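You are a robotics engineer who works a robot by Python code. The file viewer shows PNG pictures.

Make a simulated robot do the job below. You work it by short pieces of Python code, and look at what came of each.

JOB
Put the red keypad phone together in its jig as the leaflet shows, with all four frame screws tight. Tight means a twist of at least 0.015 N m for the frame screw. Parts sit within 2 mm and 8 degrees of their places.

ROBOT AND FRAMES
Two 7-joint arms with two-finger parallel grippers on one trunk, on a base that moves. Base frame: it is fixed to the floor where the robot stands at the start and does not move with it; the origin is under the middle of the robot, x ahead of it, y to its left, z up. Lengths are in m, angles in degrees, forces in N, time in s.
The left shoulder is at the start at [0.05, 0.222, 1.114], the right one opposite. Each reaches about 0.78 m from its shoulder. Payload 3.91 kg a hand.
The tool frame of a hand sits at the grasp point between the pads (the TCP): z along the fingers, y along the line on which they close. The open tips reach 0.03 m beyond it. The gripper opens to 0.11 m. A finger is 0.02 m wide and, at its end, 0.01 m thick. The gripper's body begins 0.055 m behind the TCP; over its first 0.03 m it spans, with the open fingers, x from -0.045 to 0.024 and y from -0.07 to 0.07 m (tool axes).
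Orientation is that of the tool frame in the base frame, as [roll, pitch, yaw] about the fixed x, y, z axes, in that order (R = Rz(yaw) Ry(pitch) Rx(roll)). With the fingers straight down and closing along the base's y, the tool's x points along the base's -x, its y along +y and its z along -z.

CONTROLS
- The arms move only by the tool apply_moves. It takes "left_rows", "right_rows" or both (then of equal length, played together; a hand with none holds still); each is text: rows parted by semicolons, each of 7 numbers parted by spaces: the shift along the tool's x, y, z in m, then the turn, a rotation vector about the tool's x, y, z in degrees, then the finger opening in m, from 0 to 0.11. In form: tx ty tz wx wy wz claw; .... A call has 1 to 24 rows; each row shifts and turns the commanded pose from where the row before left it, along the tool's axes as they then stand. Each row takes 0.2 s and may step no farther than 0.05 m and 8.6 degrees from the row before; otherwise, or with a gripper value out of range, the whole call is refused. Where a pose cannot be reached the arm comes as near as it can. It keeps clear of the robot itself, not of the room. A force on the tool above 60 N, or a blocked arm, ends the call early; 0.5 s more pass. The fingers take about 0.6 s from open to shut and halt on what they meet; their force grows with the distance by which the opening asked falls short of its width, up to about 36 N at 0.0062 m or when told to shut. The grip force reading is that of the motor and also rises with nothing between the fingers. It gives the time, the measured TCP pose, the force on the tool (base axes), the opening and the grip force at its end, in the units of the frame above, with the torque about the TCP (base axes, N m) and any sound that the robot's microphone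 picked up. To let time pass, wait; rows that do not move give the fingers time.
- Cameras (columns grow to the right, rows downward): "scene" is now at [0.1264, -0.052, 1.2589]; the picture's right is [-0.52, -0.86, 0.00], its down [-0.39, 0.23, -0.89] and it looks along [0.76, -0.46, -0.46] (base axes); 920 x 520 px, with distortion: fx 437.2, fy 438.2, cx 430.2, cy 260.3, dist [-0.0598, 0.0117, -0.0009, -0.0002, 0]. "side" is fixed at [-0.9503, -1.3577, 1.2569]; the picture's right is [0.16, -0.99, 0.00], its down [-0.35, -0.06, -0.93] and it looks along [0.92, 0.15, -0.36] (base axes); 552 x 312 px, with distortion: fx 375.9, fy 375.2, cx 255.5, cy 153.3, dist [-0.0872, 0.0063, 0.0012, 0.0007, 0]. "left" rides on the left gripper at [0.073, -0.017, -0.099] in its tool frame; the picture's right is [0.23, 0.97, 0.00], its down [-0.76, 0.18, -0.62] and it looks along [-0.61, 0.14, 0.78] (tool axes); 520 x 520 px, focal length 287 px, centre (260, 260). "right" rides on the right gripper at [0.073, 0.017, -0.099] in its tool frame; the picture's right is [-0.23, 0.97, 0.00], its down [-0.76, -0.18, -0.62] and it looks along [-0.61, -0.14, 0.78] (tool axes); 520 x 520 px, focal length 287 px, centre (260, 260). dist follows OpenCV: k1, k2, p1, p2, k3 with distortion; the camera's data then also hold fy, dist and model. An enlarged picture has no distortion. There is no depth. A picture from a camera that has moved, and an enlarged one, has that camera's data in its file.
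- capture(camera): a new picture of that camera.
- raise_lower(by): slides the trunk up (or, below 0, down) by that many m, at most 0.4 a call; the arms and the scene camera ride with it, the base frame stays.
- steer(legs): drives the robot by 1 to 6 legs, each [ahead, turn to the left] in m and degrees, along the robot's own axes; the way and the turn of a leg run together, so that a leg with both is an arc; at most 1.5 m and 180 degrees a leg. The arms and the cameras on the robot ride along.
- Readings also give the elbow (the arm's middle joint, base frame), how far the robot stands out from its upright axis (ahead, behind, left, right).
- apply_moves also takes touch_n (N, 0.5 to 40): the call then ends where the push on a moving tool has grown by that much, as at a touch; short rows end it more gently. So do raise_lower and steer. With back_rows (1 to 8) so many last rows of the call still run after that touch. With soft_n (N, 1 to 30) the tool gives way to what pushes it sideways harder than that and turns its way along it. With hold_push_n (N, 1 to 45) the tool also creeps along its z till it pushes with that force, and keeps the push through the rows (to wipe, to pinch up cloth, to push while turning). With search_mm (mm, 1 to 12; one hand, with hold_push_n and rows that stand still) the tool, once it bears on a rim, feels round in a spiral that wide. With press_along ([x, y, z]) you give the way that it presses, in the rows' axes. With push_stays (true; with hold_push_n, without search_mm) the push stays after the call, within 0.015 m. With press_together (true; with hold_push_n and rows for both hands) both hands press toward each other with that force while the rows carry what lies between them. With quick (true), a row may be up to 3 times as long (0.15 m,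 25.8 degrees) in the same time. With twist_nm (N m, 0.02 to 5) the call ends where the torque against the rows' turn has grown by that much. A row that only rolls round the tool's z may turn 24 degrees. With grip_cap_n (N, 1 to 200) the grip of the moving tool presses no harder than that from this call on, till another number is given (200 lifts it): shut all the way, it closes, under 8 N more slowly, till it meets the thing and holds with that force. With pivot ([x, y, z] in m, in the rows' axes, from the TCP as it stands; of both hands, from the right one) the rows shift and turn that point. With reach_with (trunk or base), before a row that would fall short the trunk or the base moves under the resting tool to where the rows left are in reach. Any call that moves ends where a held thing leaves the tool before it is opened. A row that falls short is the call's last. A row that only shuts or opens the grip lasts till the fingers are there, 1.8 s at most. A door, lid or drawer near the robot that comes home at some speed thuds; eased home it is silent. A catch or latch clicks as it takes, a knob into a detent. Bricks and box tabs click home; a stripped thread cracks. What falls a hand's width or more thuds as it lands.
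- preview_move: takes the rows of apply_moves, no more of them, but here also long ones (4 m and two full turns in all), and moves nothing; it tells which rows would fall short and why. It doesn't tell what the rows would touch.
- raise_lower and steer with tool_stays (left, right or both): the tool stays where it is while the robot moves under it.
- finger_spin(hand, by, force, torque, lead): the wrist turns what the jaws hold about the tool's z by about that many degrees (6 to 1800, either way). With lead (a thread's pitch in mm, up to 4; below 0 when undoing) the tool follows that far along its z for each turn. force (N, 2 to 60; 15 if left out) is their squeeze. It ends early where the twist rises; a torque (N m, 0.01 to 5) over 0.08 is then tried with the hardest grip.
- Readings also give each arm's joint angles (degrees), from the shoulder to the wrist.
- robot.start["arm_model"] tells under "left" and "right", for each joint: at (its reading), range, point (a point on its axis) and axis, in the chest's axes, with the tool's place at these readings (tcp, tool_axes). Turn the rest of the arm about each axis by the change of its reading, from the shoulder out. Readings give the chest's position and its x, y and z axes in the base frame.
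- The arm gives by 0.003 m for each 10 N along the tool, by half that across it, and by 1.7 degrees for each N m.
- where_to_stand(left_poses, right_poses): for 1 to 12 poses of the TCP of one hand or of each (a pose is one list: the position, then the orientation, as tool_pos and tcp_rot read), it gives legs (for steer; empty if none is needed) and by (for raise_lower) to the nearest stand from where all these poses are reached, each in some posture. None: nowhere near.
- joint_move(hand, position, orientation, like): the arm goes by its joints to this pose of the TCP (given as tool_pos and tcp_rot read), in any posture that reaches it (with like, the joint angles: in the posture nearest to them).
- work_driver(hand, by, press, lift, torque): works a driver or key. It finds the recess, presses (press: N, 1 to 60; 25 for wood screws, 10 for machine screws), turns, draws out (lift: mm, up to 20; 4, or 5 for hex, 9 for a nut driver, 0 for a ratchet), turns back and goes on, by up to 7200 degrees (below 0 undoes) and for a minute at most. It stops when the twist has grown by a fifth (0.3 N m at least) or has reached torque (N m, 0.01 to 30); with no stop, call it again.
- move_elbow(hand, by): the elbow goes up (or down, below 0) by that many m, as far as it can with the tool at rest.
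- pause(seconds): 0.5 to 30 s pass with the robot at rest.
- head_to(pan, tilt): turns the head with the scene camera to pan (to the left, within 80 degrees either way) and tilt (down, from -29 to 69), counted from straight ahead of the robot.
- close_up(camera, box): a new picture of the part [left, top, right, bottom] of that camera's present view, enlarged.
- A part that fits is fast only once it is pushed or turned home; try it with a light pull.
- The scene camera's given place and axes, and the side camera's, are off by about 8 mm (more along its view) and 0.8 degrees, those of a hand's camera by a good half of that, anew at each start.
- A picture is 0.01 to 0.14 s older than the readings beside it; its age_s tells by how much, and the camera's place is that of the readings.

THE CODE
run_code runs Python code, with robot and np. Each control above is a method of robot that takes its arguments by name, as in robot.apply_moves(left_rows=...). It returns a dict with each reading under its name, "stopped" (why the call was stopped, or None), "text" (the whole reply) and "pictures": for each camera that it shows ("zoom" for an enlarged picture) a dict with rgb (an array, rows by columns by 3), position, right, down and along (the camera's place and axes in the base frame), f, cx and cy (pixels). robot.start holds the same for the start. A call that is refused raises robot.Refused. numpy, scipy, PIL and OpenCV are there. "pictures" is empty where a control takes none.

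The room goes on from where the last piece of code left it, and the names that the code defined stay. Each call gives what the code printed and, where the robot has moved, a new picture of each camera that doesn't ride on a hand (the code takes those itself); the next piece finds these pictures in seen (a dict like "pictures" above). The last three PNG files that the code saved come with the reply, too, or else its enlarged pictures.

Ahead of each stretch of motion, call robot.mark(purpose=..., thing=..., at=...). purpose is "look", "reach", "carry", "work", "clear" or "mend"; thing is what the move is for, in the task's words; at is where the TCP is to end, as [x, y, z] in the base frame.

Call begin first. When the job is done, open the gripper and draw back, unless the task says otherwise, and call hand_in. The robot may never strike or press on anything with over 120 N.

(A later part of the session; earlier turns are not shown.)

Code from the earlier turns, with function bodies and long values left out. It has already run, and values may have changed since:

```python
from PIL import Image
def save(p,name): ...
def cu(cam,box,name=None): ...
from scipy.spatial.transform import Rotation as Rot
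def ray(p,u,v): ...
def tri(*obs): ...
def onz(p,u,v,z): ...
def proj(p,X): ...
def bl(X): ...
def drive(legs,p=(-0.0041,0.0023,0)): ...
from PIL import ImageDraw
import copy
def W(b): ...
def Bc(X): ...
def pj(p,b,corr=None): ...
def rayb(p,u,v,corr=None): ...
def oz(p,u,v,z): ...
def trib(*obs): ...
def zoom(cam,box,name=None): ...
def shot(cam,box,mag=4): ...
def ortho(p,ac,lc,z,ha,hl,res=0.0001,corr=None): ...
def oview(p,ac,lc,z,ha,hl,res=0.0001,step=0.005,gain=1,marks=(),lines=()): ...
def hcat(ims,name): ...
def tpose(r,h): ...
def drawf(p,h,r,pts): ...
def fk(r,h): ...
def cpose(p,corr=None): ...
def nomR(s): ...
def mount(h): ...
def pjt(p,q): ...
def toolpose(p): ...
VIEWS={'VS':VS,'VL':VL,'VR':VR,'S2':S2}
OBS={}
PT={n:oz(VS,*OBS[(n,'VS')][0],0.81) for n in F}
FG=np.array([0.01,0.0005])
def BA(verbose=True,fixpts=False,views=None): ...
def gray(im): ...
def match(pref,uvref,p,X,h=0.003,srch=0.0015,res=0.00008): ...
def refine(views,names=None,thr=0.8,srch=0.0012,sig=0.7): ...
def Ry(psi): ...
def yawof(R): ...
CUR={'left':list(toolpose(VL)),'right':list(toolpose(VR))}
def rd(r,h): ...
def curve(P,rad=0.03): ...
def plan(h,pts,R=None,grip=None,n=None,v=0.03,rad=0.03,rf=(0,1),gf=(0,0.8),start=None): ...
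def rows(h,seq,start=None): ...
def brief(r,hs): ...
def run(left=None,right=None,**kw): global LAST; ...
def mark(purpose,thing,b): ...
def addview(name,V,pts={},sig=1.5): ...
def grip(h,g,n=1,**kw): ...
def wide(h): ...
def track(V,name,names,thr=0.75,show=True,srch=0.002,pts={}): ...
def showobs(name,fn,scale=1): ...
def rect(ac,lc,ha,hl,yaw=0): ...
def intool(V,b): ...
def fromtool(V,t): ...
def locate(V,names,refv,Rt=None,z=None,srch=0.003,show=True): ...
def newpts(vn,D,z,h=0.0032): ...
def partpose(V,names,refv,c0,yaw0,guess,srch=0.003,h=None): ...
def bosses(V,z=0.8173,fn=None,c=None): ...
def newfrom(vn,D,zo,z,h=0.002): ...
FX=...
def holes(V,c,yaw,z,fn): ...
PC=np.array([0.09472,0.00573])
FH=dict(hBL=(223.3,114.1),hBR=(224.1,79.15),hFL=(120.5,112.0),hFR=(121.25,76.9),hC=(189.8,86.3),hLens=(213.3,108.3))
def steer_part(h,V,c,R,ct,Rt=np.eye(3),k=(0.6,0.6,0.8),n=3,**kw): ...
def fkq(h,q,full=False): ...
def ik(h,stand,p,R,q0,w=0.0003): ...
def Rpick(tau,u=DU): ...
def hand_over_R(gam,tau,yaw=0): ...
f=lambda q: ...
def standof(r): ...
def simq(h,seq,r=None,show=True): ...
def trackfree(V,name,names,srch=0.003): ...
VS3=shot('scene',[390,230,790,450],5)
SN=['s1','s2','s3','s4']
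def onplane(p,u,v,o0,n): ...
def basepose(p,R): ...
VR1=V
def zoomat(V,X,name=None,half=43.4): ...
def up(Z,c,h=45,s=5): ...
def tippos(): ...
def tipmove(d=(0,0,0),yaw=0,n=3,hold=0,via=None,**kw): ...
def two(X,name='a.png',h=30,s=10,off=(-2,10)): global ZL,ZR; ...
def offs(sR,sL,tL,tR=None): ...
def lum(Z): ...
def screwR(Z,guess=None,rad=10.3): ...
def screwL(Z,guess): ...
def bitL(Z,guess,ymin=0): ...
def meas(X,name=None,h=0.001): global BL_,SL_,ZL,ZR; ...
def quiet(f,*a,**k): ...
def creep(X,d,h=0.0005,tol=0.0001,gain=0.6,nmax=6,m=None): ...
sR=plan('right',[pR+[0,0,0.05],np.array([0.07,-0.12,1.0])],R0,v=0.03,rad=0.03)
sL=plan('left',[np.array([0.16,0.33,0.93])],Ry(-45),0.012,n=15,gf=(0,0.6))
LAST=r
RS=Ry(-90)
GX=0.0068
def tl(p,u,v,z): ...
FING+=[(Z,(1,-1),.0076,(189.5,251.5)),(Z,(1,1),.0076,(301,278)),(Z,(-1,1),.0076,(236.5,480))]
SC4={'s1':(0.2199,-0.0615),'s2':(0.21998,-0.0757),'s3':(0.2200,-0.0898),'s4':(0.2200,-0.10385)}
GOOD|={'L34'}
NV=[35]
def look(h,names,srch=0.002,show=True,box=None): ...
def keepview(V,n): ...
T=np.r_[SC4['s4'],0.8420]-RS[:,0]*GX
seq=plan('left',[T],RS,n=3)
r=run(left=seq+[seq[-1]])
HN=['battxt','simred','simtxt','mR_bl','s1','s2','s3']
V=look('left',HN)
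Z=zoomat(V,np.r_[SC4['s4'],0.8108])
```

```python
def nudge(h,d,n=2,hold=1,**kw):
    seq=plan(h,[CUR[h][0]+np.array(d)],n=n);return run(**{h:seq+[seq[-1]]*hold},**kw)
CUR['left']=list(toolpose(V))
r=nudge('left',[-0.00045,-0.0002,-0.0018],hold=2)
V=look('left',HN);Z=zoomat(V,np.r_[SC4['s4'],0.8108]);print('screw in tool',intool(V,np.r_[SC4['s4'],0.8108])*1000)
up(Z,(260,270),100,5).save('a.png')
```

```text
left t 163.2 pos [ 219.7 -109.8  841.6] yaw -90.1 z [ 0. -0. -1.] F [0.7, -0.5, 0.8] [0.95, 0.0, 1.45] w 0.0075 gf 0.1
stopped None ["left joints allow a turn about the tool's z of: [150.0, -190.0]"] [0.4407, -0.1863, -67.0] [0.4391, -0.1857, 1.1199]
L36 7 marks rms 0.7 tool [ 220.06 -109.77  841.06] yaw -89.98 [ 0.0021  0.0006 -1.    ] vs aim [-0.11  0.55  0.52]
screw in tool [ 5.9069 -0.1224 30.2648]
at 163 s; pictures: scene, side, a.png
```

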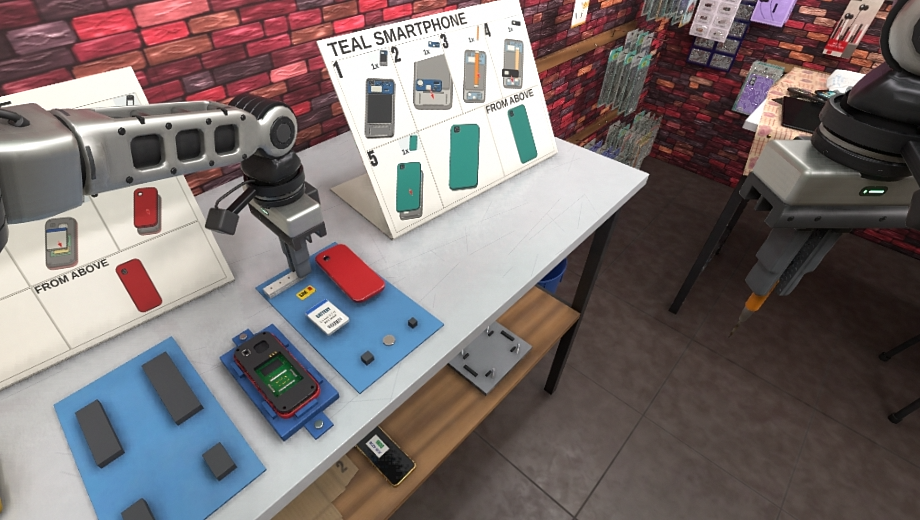

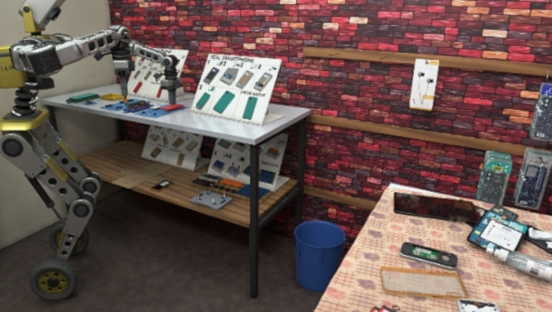

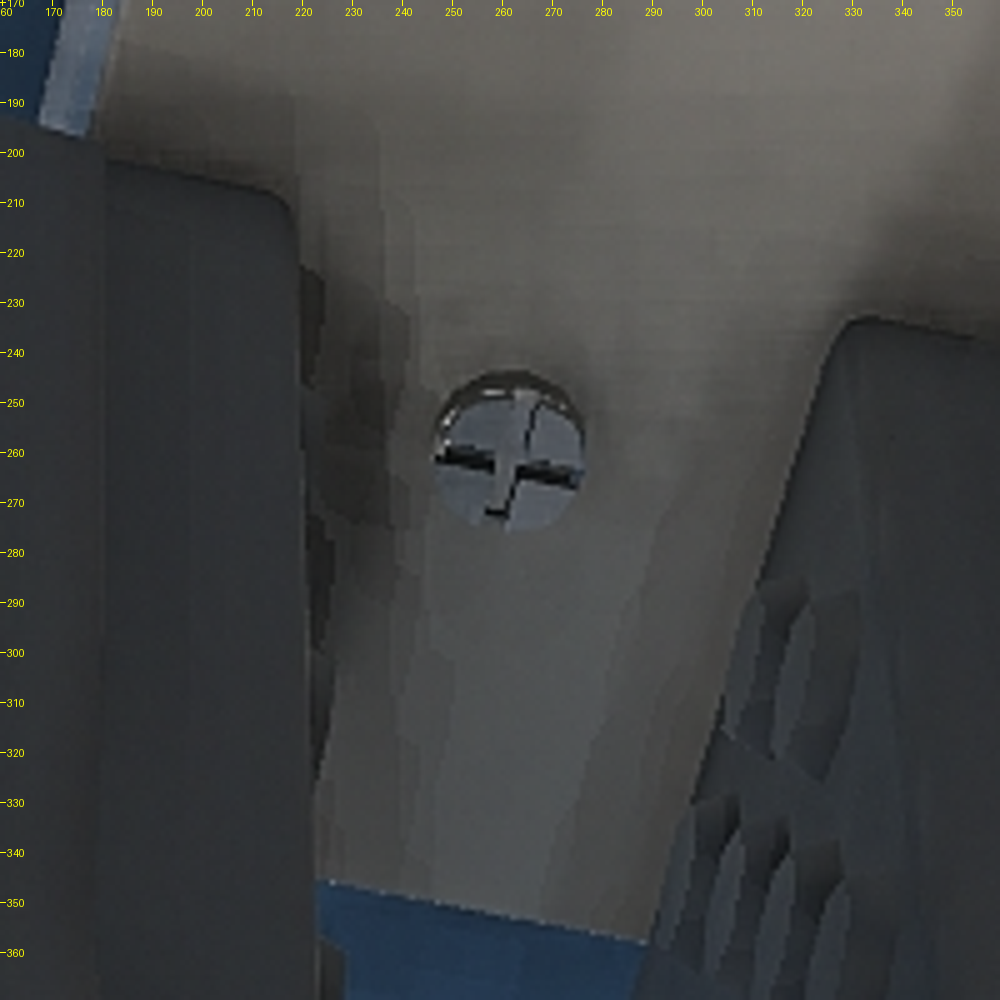

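```python
r=grip('left',0.0008,n=2,grip_cap_n=7)
keep=copy.deepcopy(CUR['left']);CUR['left']=list(toolpose(V))
V=look('left',HN);Z=zoomat(V,np.r_[SC4['s4'],0.8108]);print('screw in tool',intool(V,np.r_[SC4['s4'],0.8108])*1000)
CUR['left']=keep
up(Z,(260,270),100,5).save('a.png')
```

```text
left t 164.0 pos [ 219.5 -109.9  841.6] yaw -90.1 z [ 0. -0. -1.] F [-1.1, 0.2, 2.3] [0.0, 0.02, 1.97] w 0.0019 gf 8.3
stopped None ["left joints allow a turn about the tool's z of: [150.0, -190.0]"] [0.4406, -0.1863, -67.0] [0.439, -0.1856, 1.1198]
L37 7 marks rms 0.7 tool [ 219.83 -109.81  841.06] yaw -90.00 [ 0.0017  0.0007 -1.    ] vs aim [-0.23 -0.04  0.  ]
screw in tool [ 5.9388  0.1177 30.2691]
at 164 s; pictures: scene, side, a.png
```

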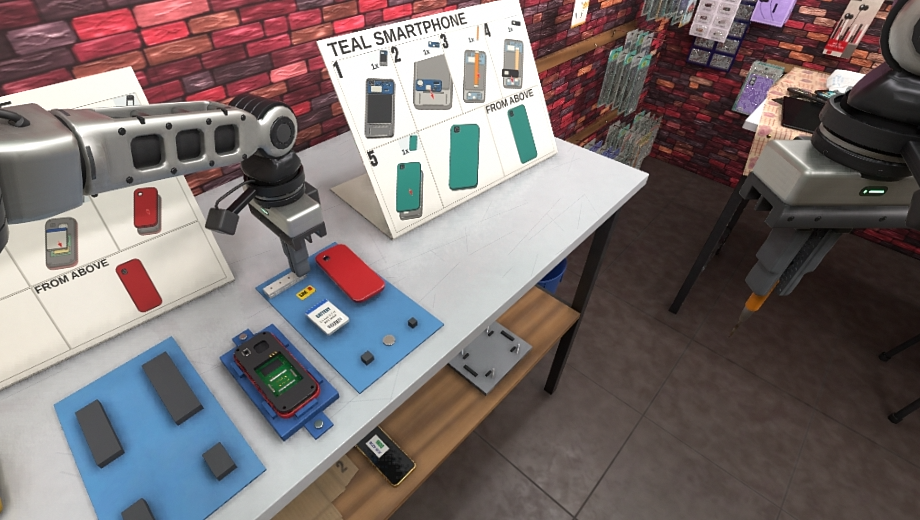

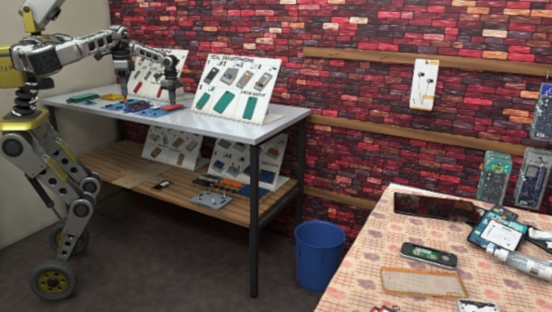

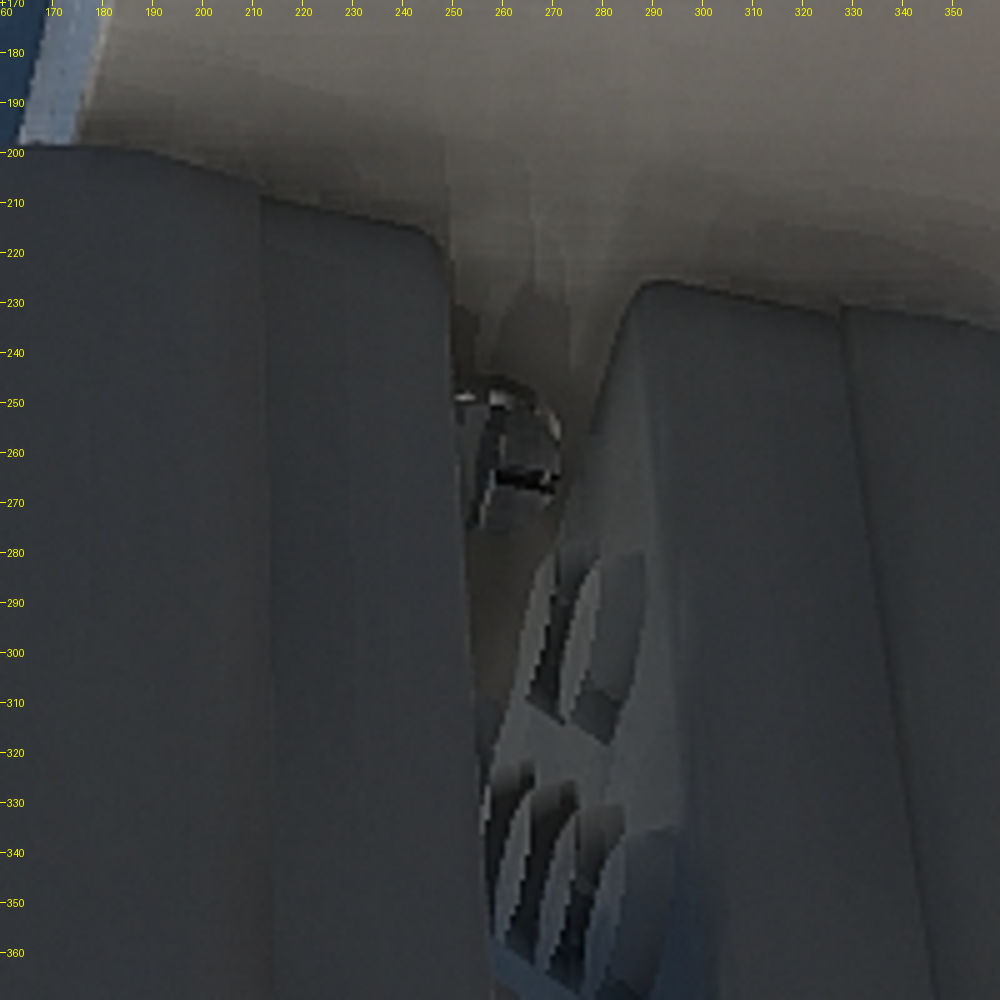

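```python
PX0=(256.3,264.3);print(tl(Z,*PX0,0.03027)*1000)
mark('carry','frame screw',[0.146,-0.018,0.855])
r=nudge('left',[0,0,0.02],n=5,hold=0)
BOXS=[212,150,299,237]
def handz():
    Z=zoom('left',BOXS);Z['e']=np.zeros(6);return Z
Z=handz();ST=np.array([0.0059,-0.0003,0.03027]);uv=pjt(Z,ST);print(uv)
I1=up(Z,uv,50,6)
VS7=shot('scene',[200,230,460,440],5);trackfree(VS7,'VS7',FX+SN[:3])
X=CUR['left'][0]+CUR['left'][1]@ST
ZS=zoomat(VS7,X);I2=up(ZS,pj(ZS,X),50,6)
hcat([I1,I2],'a.png')
```

```text
[ 5.741   0.0443 30.27  ]
left t 165.4 pos [ 220.7 -108.9  860.9] yaw -90.1 z [ 0.002 -0.    -1.   ] F [0.5, 0.2, 1.0]  w 0.002 gf 8.7
stopped None ["left joints allow a turn about the tool's z of: [150.0, -190.0]"] [0.4407, -0.1863, -67.0] [0.4391, -0.1858, 1.1198]
[348.3444 351.5051]
VS7 16 rms 0.57 [] e [ 0.04  0.03 -0.06] [-0.2 -0.9  0.9]
FG [0.01   0.0008]
['mR_fl', 'battxt', 'batbar', 'simred', 'simtxt', 'jBL', 'jBR', 'tBL', 'tBR', 'tFR', 'mR_bl', 'mR_fr', 'mR_br', 's1', 's2', 's3']
at 165 s; pictures: scene, side, a.png
```

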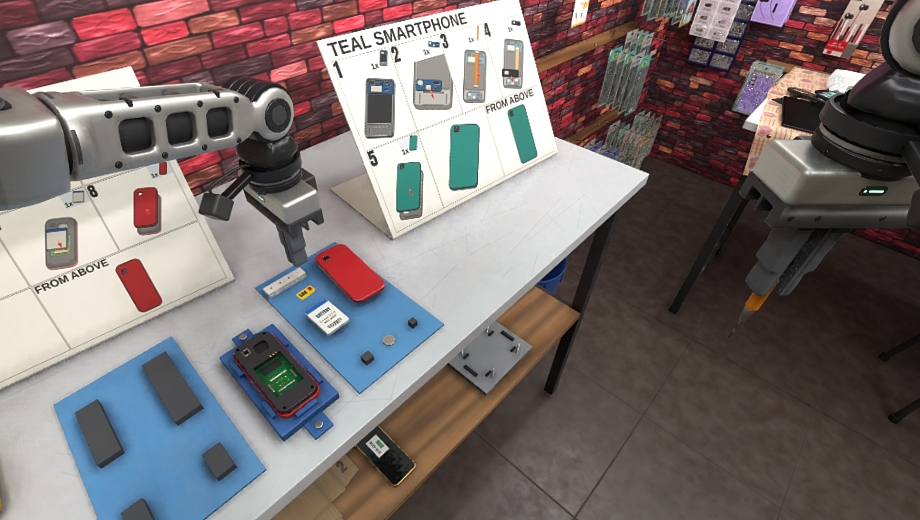

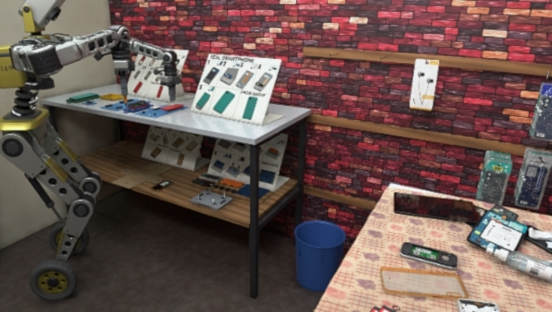

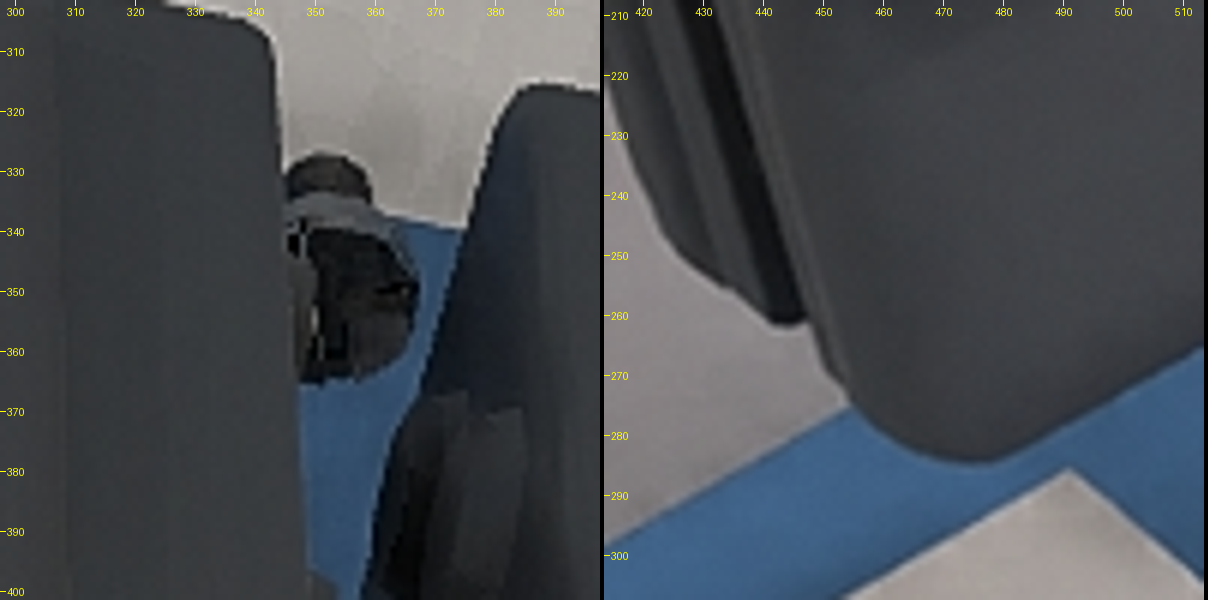

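```python
FC0n=np.mean([oz(VIEWS['L22'],*OBS[(n,'L22')][0],PT['hC'][2]) for n in('hBL','hBR','hFL','hFR')],0)
print({n:(PT[n]*1000).round(2) for n in FH},PT['fFL'],PT['cont'],PT['lens'])
# the frame's marks were mapped on its block; refresh their height from the fitted marks
zf=np.mean([PT[n][2] for n in('cont','lens','fFL','fBR')])
for n in FH:PT[n]=oz(VIEWS['L22'],*OBS[(n,'L22')][0],zf)
FC0=np.mean([PT[n] for n in('hBL','hBR','hFL','hFR')],0);v=(PT['hBL']+PT['hBR']-PT['hFL']-PT['hFR']);FY0=np.degrees(np.arctan2(v[1],v[0]));print(FC0,FY0,np.linalg.norm(v)/2)
for vs in([VIEWS['L29']],[VS3],[VS7],[VR1],[VIEWS['L29'],VS3,VS7,VR1]):
    c,R=partpose(vs,list(FH),'L22',FC0,FY0,(np.r_[PC,0.8238],-0.3))
Rz=lambda y:Rot.from_euler('z',y,degrees=True).as_matrix()
HO={n[1:]:c+R@Rz(-FY0)@(PT[n]-FC0) for n in('hBL','hBR','hFL','hFR')};print({k:(v*1000).round(2) for k,v in HO.items()})
oview(VIEWS['L29'],PC[0],PC[1],c[2],0.062,0.03,0.00012,gain=1.8,marks=list(HO.values())).save('a.png')
```

```text
{'hBL': array([995.61, 379.62,  23.75]), 'hBR': array([-180.57,   56.72, 1227.9 ]), 'hFL': array([141.24, 156.14, 677.53]), 'hFR': array([178.83,  90.67, 446.31]), 'hC': array([546.71, 143.08, 310.22]), 'hLens': array([529.62, 210.42, 462.19])} [0.1202 0.1118 0.8159] [0.1895 0.0864 0.8157] [0.2135 0.1085 0.8156]
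[0.1722 0.0956 0.8157] 1.1869016198417512 0.10273114544243442
6 marks; centre [ 94.39   6.42 823.86] rot about a,l,z [ 0.05  0.09 -0.35] rms 0.05
6 marks; centre [ 94.95   6.11 823.41] rot about a,l,z [ 0.24  0.15 -0.27] rms 0.2
6 marks; centre [ 94.89   6.18 823.39] rot about a,l,z [ 0.22  0.03 -0.31] rms 0.15
5 marks; centre [ 94.29   6.55 823.64] rot about a,l,z [-0.06 -0.15 -0.46] rms 0.18
23 marks; centre [ 94.32   6.38 824.09] rot about a,l,z [ 0.11  0.23 -0.33] rms 0.42
{'BL': array([145.77,  23.54, 823.92]), 'BR': array([145.61, -11.38, 823.85]), 'FL': array([ 43.06,  24.21, 824.33]), 'FR': array([ 42.86, -10.86, 824.26])}
at 165 s; pictures: a.png
```

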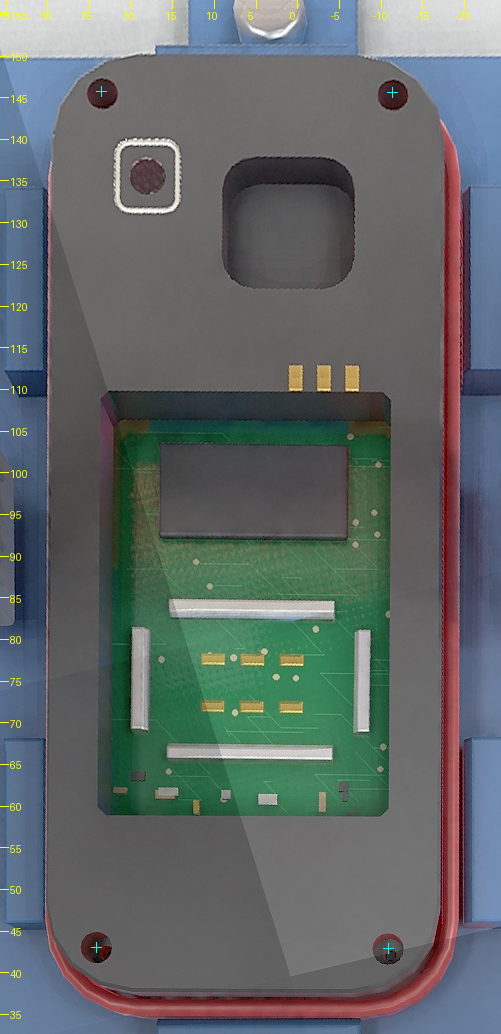

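```python
V=look('left',FX+HN)
save(V,'a.png')
Z=handz();save(Z,'b.png')
S=robot.capture(camera='scene')['pictures']['scene'];Image.fromarray(S['rgb']).save('c.png')
print(BOXS)
```

```text
L38 8 marks rms 0.7 tool [ 219.97 -110.02  860.71] yaw -89.99 [ 0.004   0.0005 -1.    ] vs aim [-0.2   0.3   0.17]
[212, 150, 299, 237]
at 165 s; pictures: b.png, c.png
```

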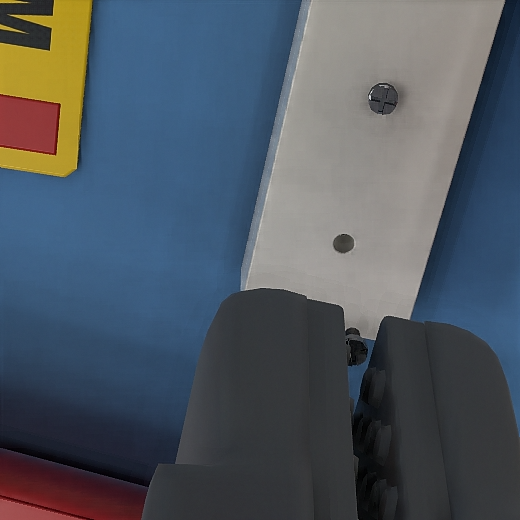

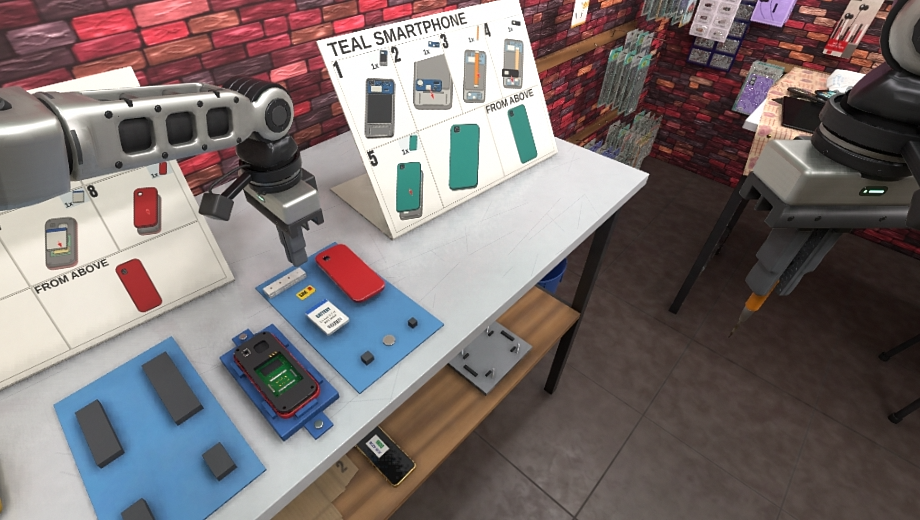

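```python
V=VIEWS['L29']
oview(V,0.0944,0.0064,0.8238,0.07,0.04,0.00014,gain=2.2,marks=[HO[k][:2] for k in HO]).save('a.png')
print({n:(PT[n]*1000).round(1) for n in FH})
print(toolpose(V))
seq=plan('left',[(0.19,-0.07,0.872),(0.1456,-0.0171,0.8625)],rad=0.05,v=0.025)
o=simq('left',seq)
```

```text
{'hBL': array([223.2, 114.1, 815.7]), 'hBR': array([224. ,  79.2, 815.7]), 'hFL': array([120.5, 112.1, 815.7]), 'hFR': array([121.2,  77. , 815.7]), 'hC': array([189.7,  86.4, 815.7]), 'hLens': array([213.2, 108.4, 815.7])}
(array([0.0941, 0.0057, 0.8498]), array([[-1.    , -0.0089,  0.0015],
       [-0.0089,  0.9999, -0.0073],
       [-0.0014, -0.0073, -1.    ]]))
0.0 [  94.   24. -112.   60.  104.  -74.  -11.] elbow [0.137 0.169 1.13 ] wrist [ 0.211 -0.099  1.054]
0.0 [  97.   33. -114.   78.  101.  -72.   -3.] elbow [0.152 0.21  1.145] wrist [ 0.184 -0.063  1.059]
0.0 [  99.   39. -116.   92.   97.  -70.    5.] elbow [0.159 0.244 1.151] wrist [ 0.155 -0.028  1.054]
0.0 [ 100.   41. -117.   96.   96.  -69.    7.] elbow [0.16  0.253 1.152] wrist [ 0.145 -0.017  1.052]
at 165 s; pictures: a.png
```

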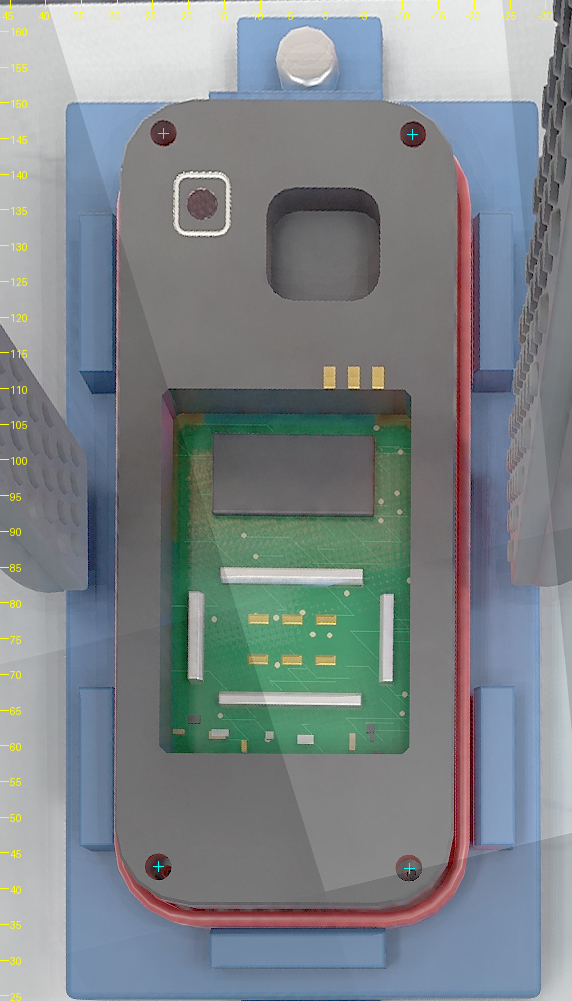

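```python
mark('carry','frame screw',(0.1456,-0.0171,0.855))
seq=plan('left',[(0.19,-0.07,0.872),(0.1456,-0.0171,0.8625)],rad=0.05,v=0.025)
r=run(left=seq+[seq[-1]])
V=look('left',FX+HN)
Z=handz();Z['e']=V['e'];save(Z,'b.png');save(V,'a.png')
c,Rp=partpose(V,list(FH),'L22',FC0,FY0,(np.r_[PC,0.8238],-0.3))
```

```text
left t 166.9 pos [146.5 -16.3 864.1] yaw -90.1 z [ 0.002 -0.002 -1.   ] F [-0.1, 0.6, -0.3]  w 0.002 gf 8.9
stopped None ["left joints allow a turn about the tool's z of: [180.0, -170.0]"] [0.4407, -0.1863, -67.0] [0.4386, -0.186, 1.12]
L39 9 marks rms 1.0 tool [145.22 -17.23 863.09] yaw -90.00 [ 0.003   0.0001 -1.    ] vs aim [-0.38 -0.13  0.59]
5 marks; centre [ 94.5    6.39 824.37] rot about a,l,z [ 0.31 -0.11 -0.29] rms 0.31
at 167 s; pictures: scene, side, b.png
```

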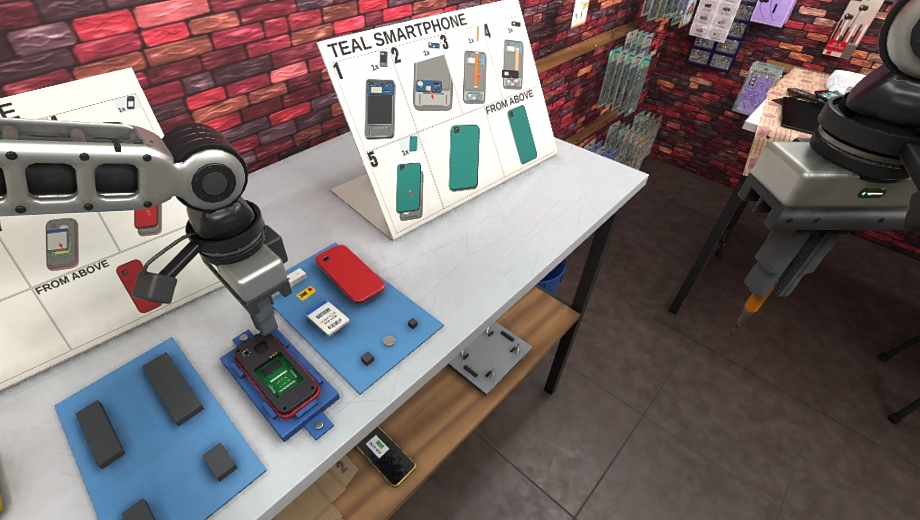

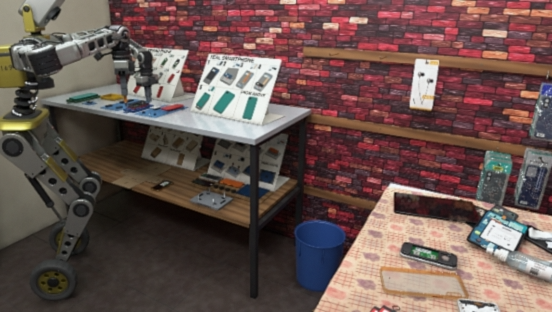

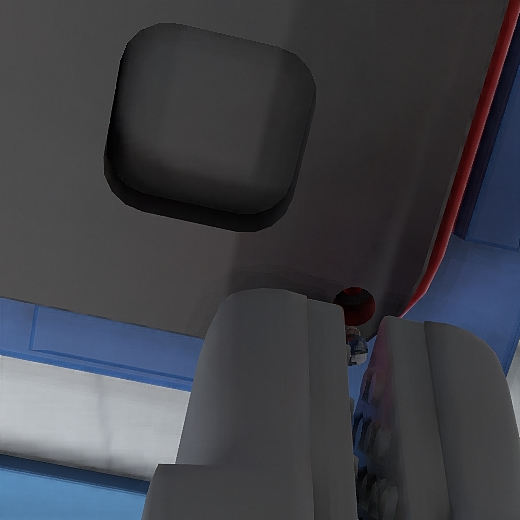

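```python
def gz(Z,g=1.8):
    Z2=dict(Z);Z2['rgb']=(255*(Z['rgb']/255.)**(1/g)).astype(np.uint8);return Z2
I=up(gz(Z),(355,330),h=55,s=8);I.save('a.png')
print(intool(V,HO['BR'])*1000, pj(Z,HO['BR']))
print(pjt(Z,(0.00575,0.00004,0.03027)),pjt(Z,(0.00575,0.00004,0.0339)))
oview(Z,*HO['BR'][:2],0.8238,0.004,0.004,0.00001,step=0.001,gain=2.2,marks=[HO['BR'][:2]]).save('b.png')
```

```text
[ 5.8466  0.2785 39.2472] [351.2774 304.163 ]
[351.876  353.8953] [350.4092 333.3846]
at 167 s; pictures: a.png, b.png
```

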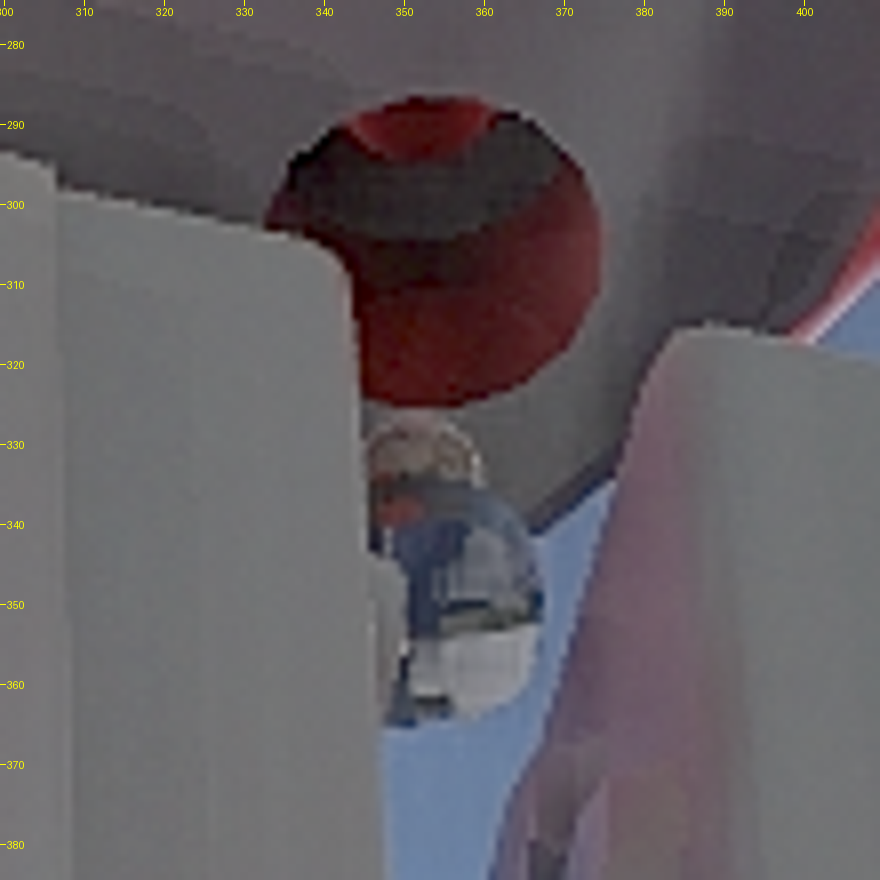

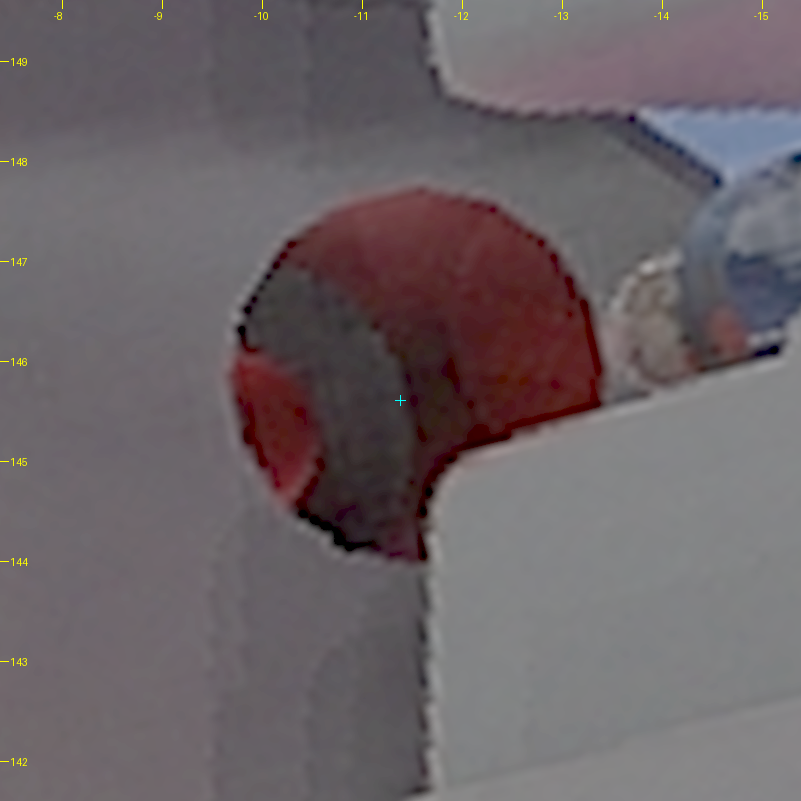

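```python
print(tl(Z,353.5,306,0.03925)*1000, tl(Z,351.7,333.3,0.0339)*1000)
def circ(Z,x,y,z,r,n=48):
    t=np.linspace(0,2*np.pi,n,endpoint=False)
    return pjt(Z,np.stack([x+r*np.cos(t),y+r*np.sin(t),np.full(n,z)],-1))
def upc(Z,c,circles=(),h=50,s=8,g=1.8):
    I=up(gz(Z,g),c,h,s);d=ImageDraw.Draw(I);u,v=[int(round(x)) for x in c]
    for (x,y,z,r),col in zip(circles,['cyan','lime','magenta','orange']):
        for q in circ(Z,x,y,z,r):
            X,Y=(q[0]-(u-h)+.5)*s,(q[1]-(v-h)+.5)*s;d.ellipse([X-1,Y-1,X+1,Y+1],fill=col)
    return I
r=nudge('left',(0.0003,0,-0.0065),n=3,hold=1,touch_n=2)
V=look('left',FX+HN);Z=handz();Z['e']=V['e']
HB=np.array([0.14585,-0.01155,0.8238]);t=intool(V,HB);print(t*1000)
upc(Z,(355,340),[(*t,0.00185)]).save('a.png')
```

```text
[ 5.718  0.511 39.25 ] [ 5.7818  0.1447 33.9   ]
left t 168.0 pos [147.  -15.9 857.2] yaw -90.1 z [ 0. -0. -1.] F [0.3, 0.7, 0.0]  w 0.002 gf 8.8
stopped None ["left joints allow a turn about the tool's z of: [180.0, -170.0]"] [0.4407, -0.1863, -67.0] [0.4387, -0.186, 1.12]
L40 9 marks rms 1.1 tool [145.11 -17.3  855.79] yaw -90.03 [ 0.0018  0.0022 -1.    ] vs aim [-0.79 -0.2  -0.21]
[ 5.6772  0.6835 32.0027]
at 168 s; pictures: scene, side, a.png
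```

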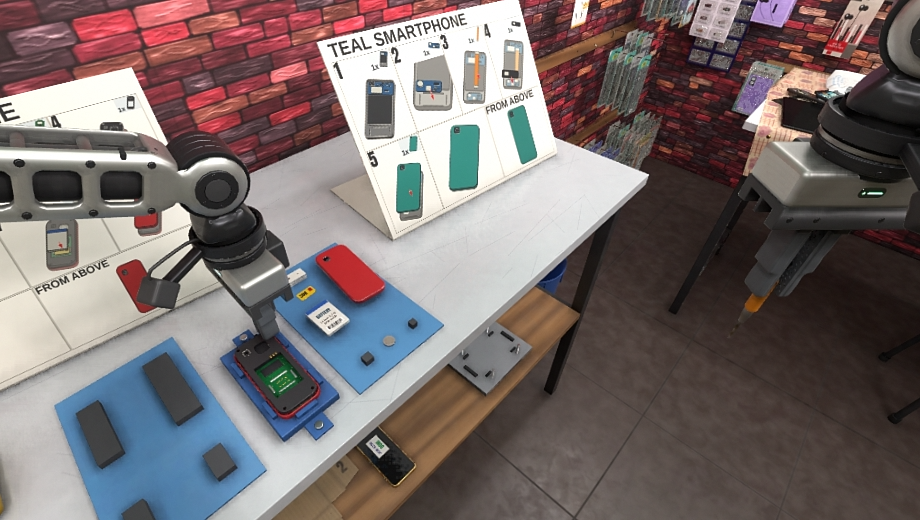

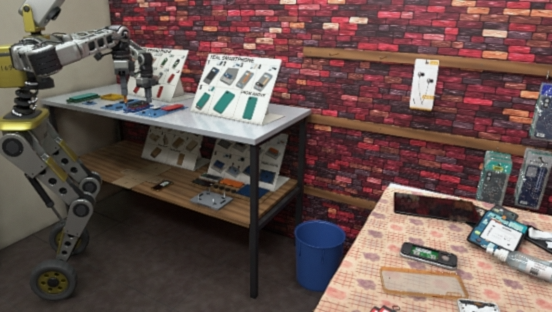

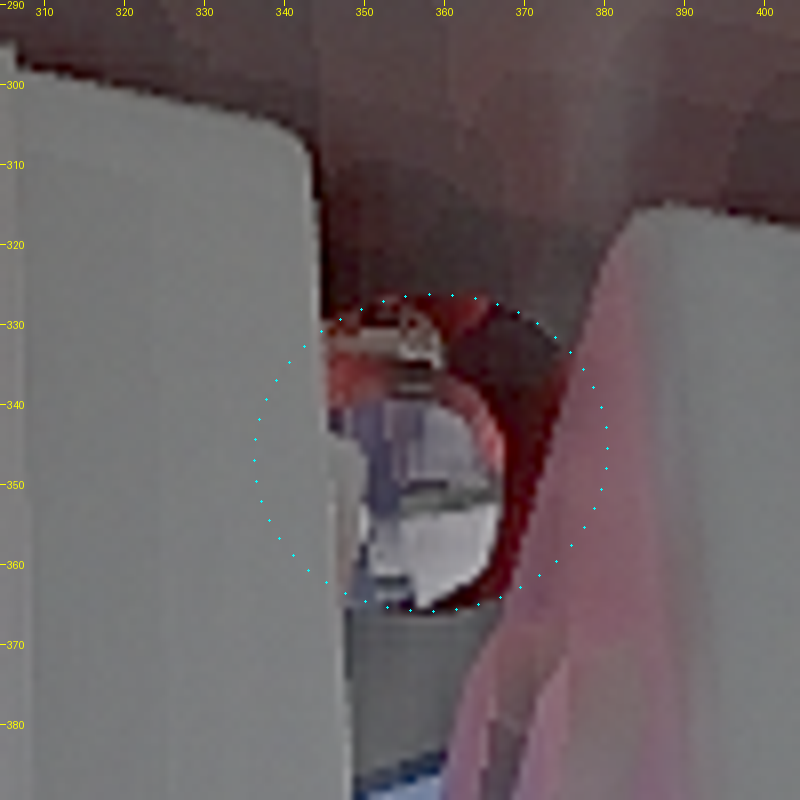

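```python
SH=np.array([0.00577,0.00012])
def see(HB,fn='a.png'):
    global V,Z
    V=look('left',FX+HN);Z=handz();Z['e']=V['e'];t=intool(V,HB);print('hole in tool',(t*1000).round(2),'off (a,l)',((t[:2]-SH)[::-1]*1000).round(2))
    upc(Z,(355,340),[(*t,0.00185)]).save(fn);return t
r=nudge('left',(0.0005,-0.0001,-0.0002),n=1,hold=1)
t=see(HB)
```

```text
left t 168.5 pos [147.  -15.8 857.3] yaw -90.1 z [ 0. -0. -1.] F [-1.1, 0.3, 0.2]  w 0.002 gf 8.8
stopped None ["left joints allow a turn about the tool's z of: [180.0, -170.0]"] [0.4407, -0.1863, -67.0] [0.4387, -0.186, 1.12]
L41 9 marks rms 1.1 tool [145.14 -17.32 855.76] yaw -90.02 [ 0.0018  0.0023 -1.    ] vs aim [-1.26 -0.12 -0.04]
hole in tool [ 5.69  0.65 31.97] off (a,l) [ 0.53 -0.08]
at 169 s; pictures: scene, side, a.png
```

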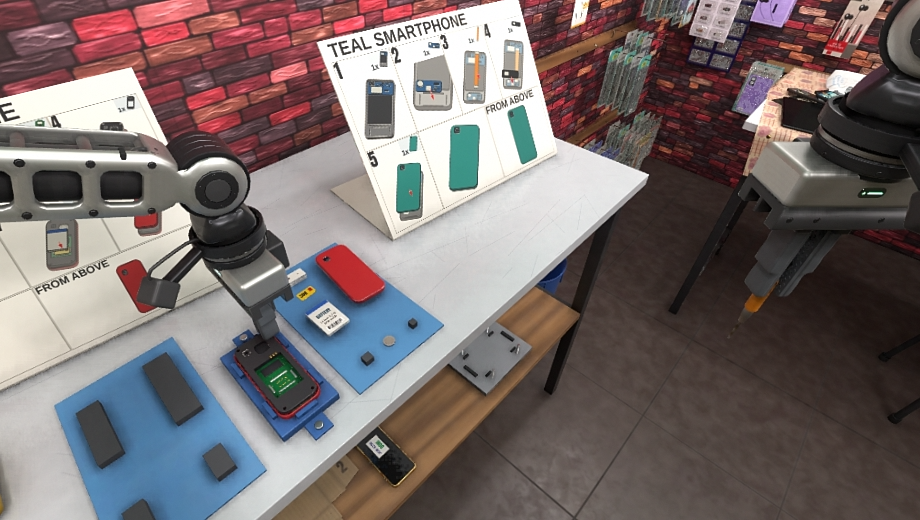

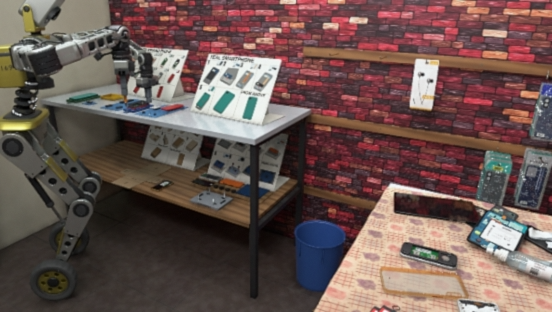

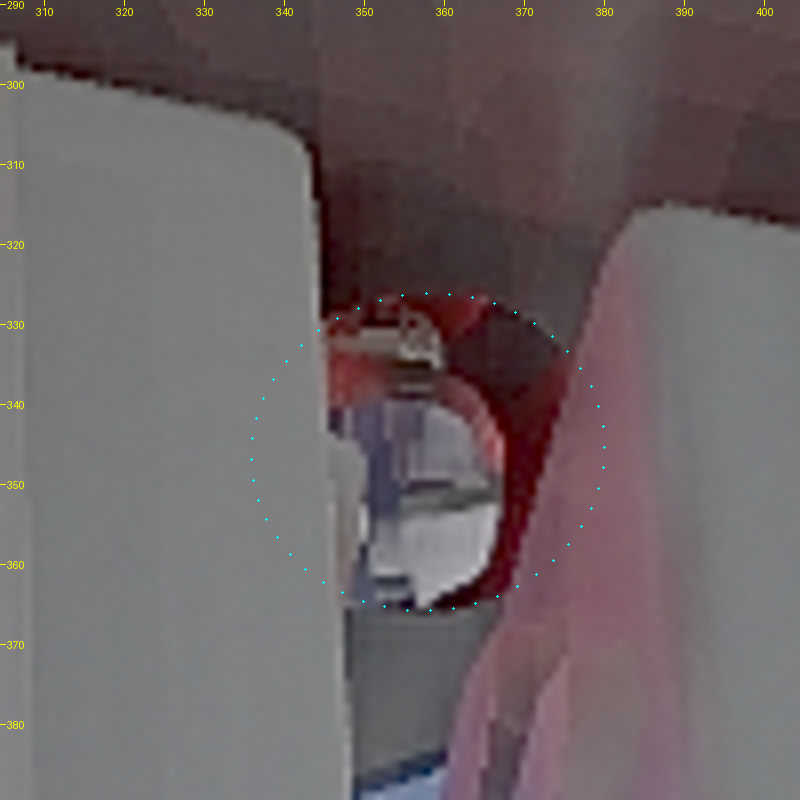

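```python
r=nudge('left',(0.00045,-0.00005,-0.0001),n=1,hold=1)
t=see(HB)
```

```text
left t 169.0 pos [146.7 -15.8 856.6] yaw -90.1 z [ 0. -0. -1.] F [0.3, -0.7, -0.4]  w 0.002 gf 9.0
stopped None ["left joints allow a turn about the tool's z of: [180.0, -170.0]"] [0.4407, -0.1863, -67.0] [0.4387, -0.186, 1.12]
L42 10 marks rms 1.2 tool [146.51 -17.44 855.88] yaw -90.06 [ 0.0018  0.0035 -1.    ] vs aim [-0.34 -0.19  0.18]
hole in tool [ 5.78 -0.72 32.1 ] off (a,l) [-0.84  0.01]
at 169 s; pictures: scene, side, a.png
```

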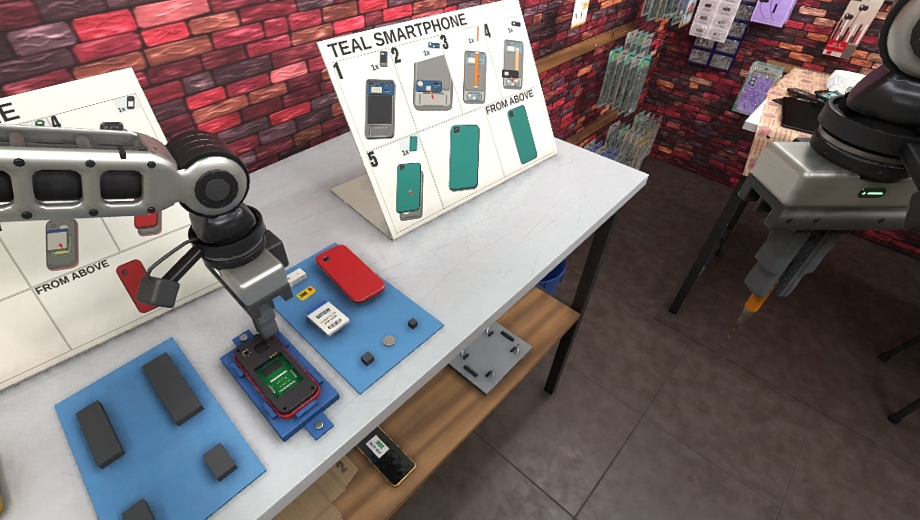

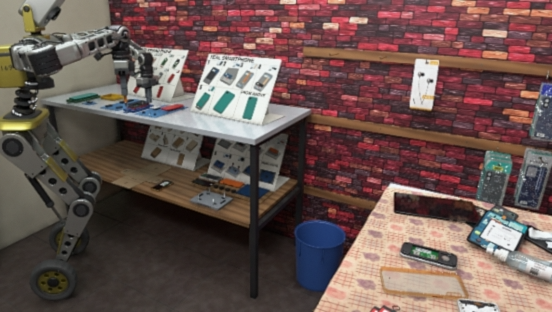

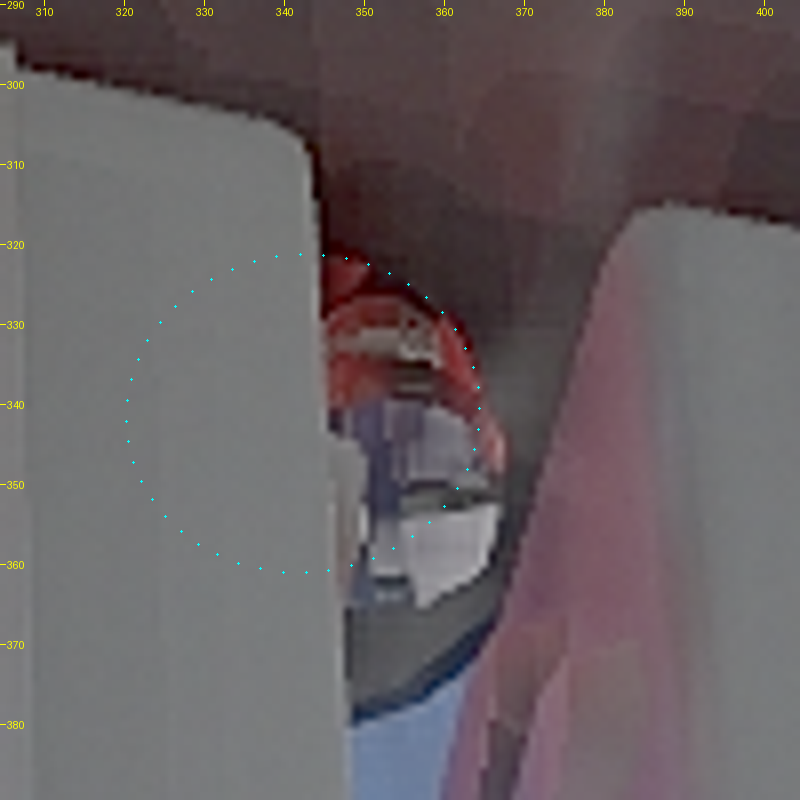

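```python
print(LAST['left_joint angles'])
r=nudge('left',(-0.00084,0.0,-0.0006),n=1,hold=1)
print(LAST['left_joint angles'])
t=see(HB)
```

```text
[100.1, 40.7, -118.2, 95.2, 96.0, -67.9, 6.9]
left t 169.6 pos [147.4 -14.7 856.7] yaw -90.1 z [ 0. -0. -1.] F [-0.3, 0.6, -0.6]  w 0.002 gf 8.9
stopped None ["left joints allow a turn about the tool's z of: [180.0, -170.0]"] [0.4407, -0.1863, -67.0] [0.4387, -0.186, 1.12]
[100.1, 40.9, -118.3, 95.5, 95.9, -67.9, 7.1]
L43 9 marks rms 1.1 tool [145.94 -16.52 855.52] yaw -90.06 [ 0.0011  0.0004 -1.    ] vs aim [-0.07  0.73  0.42]
hole in tool [ 4.96 -0.13 31.72] off (a,l) [-0.25 -0.81]
at 170 s; pictures: scene, side, a.png
```

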